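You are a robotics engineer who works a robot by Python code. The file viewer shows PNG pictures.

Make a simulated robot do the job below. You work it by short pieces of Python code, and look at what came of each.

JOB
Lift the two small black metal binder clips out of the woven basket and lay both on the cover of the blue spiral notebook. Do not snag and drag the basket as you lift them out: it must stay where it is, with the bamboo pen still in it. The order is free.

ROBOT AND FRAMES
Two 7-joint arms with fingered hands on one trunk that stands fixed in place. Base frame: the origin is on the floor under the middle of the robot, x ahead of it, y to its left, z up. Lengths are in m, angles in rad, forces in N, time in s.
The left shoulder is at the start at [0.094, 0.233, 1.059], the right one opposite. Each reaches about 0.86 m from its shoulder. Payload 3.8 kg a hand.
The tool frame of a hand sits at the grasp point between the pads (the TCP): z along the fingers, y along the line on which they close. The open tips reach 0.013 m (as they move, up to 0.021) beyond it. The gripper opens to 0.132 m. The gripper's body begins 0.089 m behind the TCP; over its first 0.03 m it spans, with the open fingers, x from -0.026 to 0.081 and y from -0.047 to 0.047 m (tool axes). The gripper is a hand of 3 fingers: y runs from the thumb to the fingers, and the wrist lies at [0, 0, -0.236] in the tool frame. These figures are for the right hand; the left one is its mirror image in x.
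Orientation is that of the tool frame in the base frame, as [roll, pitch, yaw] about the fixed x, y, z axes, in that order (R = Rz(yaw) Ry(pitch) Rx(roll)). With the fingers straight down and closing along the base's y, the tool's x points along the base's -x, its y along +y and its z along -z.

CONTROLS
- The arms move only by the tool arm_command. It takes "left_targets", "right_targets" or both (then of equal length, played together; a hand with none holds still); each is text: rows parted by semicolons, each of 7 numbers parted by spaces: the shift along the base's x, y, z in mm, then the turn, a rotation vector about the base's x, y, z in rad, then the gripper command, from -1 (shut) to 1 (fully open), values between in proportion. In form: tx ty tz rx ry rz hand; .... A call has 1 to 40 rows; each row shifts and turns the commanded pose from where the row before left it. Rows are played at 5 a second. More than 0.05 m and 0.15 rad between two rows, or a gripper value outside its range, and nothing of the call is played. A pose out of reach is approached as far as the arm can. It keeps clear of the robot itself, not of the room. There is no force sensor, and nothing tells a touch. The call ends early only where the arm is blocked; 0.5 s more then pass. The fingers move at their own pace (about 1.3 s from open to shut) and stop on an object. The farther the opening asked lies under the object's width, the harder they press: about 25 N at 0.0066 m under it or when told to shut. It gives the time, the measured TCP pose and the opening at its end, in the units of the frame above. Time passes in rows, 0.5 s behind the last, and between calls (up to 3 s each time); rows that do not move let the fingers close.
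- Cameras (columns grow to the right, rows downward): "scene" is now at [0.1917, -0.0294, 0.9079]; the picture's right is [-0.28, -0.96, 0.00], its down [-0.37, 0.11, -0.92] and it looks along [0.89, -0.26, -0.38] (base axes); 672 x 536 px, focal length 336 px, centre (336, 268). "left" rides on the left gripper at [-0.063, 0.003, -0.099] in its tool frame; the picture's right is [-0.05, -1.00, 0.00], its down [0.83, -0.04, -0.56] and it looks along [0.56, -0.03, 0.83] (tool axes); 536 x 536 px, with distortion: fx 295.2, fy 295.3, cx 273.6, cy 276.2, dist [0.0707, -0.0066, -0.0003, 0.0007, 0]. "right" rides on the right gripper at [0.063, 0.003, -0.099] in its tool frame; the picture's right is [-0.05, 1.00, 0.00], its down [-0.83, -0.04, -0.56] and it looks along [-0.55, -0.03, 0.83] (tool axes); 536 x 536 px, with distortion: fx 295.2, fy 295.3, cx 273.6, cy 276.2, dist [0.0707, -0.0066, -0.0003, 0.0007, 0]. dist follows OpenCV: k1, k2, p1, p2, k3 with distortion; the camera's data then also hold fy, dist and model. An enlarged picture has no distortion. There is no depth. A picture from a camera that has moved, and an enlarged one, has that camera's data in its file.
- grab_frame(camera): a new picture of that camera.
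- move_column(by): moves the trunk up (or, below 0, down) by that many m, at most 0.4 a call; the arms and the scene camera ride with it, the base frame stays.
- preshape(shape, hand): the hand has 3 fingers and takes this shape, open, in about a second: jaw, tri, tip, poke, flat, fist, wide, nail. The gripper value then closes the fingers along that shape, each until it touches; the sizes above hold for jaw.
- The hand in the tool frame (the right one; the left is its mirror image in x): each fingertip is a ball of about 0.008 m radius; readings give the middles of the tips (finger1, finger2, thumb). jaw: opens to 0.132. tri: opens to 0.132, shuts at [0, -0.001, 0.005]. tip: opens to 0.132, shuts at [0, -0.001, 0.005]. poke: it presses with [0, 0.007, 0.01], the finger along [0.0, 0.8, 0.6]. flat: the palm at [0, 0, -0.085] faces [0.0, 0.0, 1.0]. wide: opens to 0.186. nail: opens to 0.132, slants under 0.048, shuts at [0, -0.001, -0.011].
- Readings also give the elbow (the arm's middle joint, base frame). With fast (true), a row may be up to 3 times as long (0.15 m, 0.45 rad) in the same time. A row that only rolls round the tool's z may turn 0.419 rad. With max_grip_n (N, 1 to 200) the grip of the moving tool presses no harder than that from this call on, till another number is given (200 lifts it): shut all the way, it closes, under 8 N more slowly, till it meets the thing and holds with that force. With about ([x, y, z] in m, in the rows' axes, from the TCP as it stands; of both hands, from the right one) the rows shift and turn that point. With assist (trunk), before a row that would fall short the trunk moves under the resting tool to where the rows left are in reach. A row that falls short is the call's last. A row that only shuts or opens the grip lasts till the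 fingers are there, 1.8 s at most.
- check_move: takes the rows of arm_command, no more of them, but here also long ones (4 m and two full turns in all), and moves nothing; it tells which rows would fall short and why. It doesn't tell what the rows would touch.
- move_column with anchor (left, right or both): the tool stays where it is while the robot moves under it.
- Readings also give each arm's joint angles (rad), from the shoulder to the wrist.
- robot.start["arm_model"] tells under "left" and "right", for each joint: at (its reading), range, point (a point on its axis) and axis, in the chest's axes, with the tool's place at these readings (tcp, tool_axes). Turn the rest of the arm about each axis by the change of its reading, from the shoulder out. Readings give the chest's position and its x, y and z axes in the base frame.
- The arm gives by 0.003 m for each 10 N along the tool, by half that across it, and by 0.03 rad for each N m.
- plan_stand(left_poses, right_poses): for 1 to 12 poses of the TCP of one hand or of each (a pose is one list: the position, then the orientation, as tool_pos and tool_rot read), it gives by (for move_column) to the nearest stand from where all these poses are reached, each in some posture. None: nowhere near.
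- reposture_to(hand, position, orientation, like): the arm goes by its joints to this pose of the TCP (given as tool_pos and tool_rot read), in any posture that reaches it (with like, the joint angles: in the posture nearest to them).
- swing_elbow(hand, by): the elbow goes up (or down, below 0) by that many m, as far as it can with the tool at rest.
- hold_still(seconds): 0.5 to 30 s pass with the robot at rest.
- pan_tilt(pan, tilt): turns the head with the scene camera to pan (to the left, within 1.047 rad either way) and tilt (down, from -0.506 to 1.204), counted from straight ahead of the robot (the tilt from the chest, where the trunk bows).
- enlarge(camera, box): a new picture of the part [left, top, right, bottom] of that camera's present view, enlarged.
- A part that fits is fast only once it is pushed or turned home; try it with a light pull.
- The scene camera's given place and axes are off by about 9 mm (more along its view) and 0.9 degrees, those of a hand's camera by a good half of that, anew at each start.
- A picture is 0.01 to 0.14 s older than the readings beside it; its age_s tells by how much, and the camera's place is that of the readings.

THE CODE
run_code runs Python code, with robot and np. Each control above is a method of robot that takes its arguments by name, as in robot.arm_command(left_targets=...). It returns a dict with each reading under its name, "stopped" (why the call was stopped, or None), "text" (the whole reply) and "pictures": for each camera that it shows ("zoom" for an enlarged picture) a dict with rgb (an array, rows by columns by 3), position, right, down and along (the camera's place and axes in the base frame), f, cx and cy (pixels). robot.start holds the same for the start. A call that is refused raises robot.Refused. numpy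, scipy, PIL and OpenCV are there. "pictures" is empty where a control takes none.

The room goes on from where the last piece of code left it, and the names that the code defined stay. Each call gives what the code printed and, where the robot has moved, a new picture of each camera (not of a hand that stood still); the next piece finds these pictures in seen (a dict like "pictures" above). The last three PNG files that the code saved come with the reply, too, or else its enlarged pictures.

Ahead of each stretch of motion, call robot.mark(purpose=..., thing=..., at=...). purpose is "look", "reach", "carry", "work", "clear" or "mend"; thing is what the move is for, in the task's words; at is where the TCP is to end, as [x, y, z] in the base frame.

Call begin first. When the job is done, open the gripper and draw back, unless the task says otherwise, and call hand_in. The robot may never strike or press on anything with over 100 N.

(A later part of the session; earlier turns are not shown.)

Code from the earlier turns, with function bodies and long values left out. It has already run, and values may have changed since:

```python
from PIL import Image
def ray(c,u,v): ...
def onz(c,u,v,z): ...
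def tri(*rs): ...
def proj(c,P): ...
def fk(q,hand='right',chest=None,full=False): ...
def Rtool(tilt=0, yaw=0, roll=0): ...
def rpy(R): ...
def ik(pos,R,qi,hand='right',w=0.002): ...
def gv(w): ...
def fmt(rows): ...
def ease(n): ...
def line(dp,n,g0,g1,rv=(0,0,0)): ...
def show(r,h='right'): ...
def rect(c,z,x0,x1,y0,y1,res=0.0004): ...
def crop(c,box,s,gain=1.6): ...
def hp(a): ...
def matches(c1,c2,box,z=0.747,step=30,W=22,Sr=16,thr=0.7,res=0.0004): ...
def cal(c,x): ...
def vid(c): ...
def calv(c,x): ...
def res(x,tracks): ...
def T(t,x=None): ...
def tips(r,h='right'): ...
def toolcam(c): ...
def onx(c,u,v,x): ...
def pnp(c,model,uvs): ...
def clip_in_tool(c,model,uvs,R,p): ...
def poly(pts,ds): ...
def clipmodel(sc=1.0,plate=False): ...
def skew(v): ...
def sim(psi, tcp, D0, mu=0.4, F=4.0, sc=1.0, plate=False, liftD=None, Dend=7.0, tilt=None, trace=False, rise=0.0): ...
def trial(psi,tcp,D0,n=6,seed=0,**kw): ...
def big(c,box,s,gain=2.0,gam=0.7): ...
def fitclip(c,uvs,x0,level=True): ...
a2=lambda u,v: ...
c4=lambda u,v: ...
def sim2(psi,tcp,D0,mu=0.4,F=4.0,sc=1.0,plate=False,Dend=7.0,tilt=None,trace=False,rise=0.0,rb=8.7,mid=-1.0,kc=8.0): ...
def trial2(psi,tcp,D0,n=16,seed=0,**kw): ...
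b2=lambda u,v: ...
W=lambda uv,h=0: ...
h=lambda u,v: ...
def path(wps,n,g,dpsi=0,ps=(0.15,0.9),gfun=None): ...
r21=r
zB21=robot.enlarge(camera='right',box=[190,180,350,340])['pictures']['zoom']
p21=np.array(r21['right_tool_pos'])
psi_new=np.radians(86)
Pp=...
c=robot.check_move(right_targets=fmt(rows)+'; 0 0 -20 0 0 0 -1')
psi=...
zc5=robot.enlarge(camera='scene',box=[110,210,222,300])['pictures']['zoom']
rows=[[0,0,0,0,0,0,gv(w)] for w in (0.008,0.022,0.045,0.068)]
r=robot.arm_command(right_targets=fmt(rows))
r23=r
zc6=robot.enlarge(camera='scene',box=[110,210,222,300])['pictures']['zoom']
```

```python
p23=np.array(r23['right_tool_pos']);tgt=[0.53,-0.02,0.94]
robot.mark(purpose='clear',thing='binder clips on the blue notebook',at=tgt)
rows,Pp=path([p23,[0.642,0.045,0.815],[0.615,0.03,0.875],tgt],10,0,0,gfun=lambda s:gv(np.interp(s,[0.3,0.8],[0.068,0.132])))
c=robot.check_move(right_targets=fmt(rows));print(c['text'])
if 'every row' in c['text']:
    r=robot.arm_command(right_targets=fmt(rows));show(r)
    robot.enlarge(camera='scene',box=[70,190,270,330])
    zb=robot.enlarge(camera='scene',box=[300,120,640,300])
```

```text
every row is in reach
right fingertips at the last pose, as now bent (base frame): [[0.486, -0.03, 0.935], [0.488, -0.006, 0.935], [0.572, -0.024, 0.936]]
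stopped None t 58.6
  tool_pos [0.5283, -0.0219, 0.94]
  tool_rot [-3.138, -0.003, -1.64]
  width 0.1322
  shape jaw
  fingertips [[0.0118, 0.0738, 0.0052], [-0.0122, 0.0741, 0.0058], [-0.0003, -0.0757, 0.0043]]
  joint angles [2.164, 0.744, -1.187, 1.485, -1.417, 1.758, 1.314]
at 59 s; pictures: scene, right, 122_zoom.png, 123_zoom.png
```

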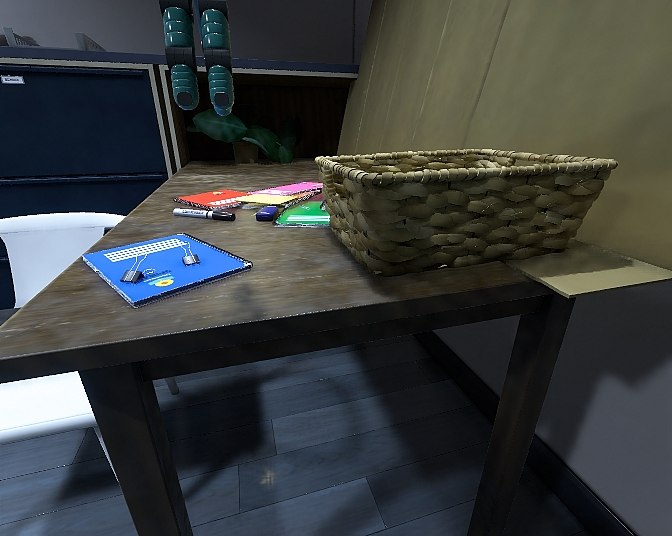

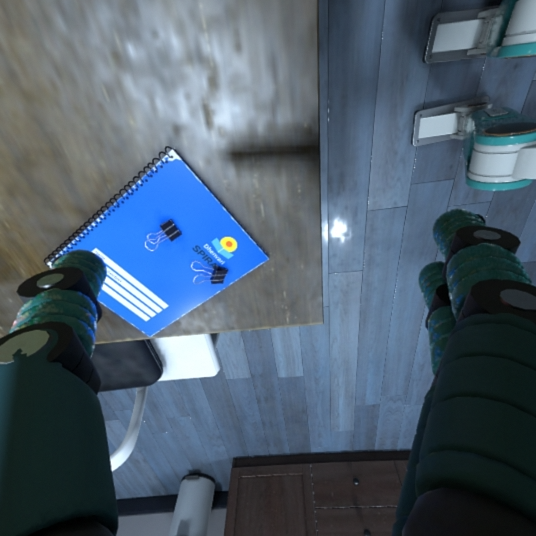

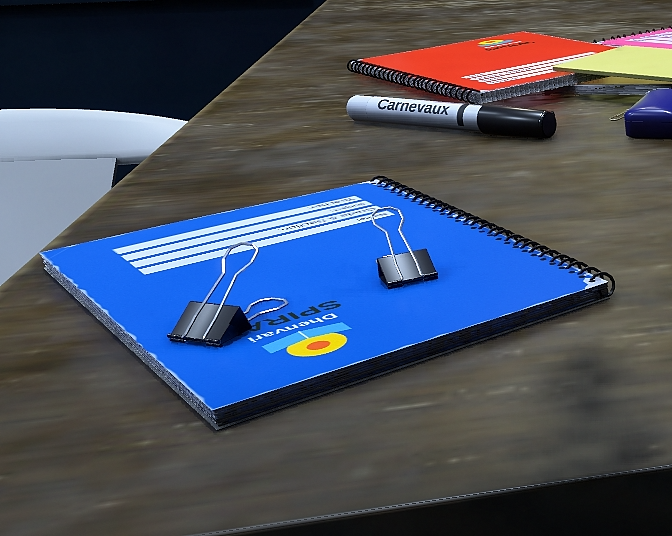

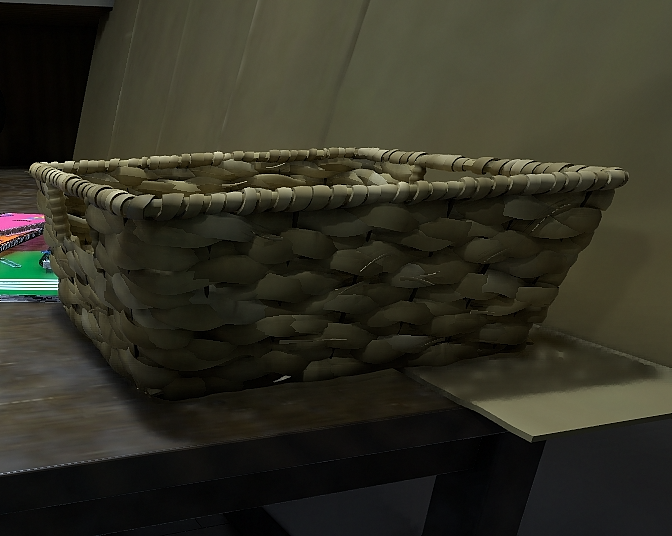

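Request:
hand_in()

```text
Handed in.
```

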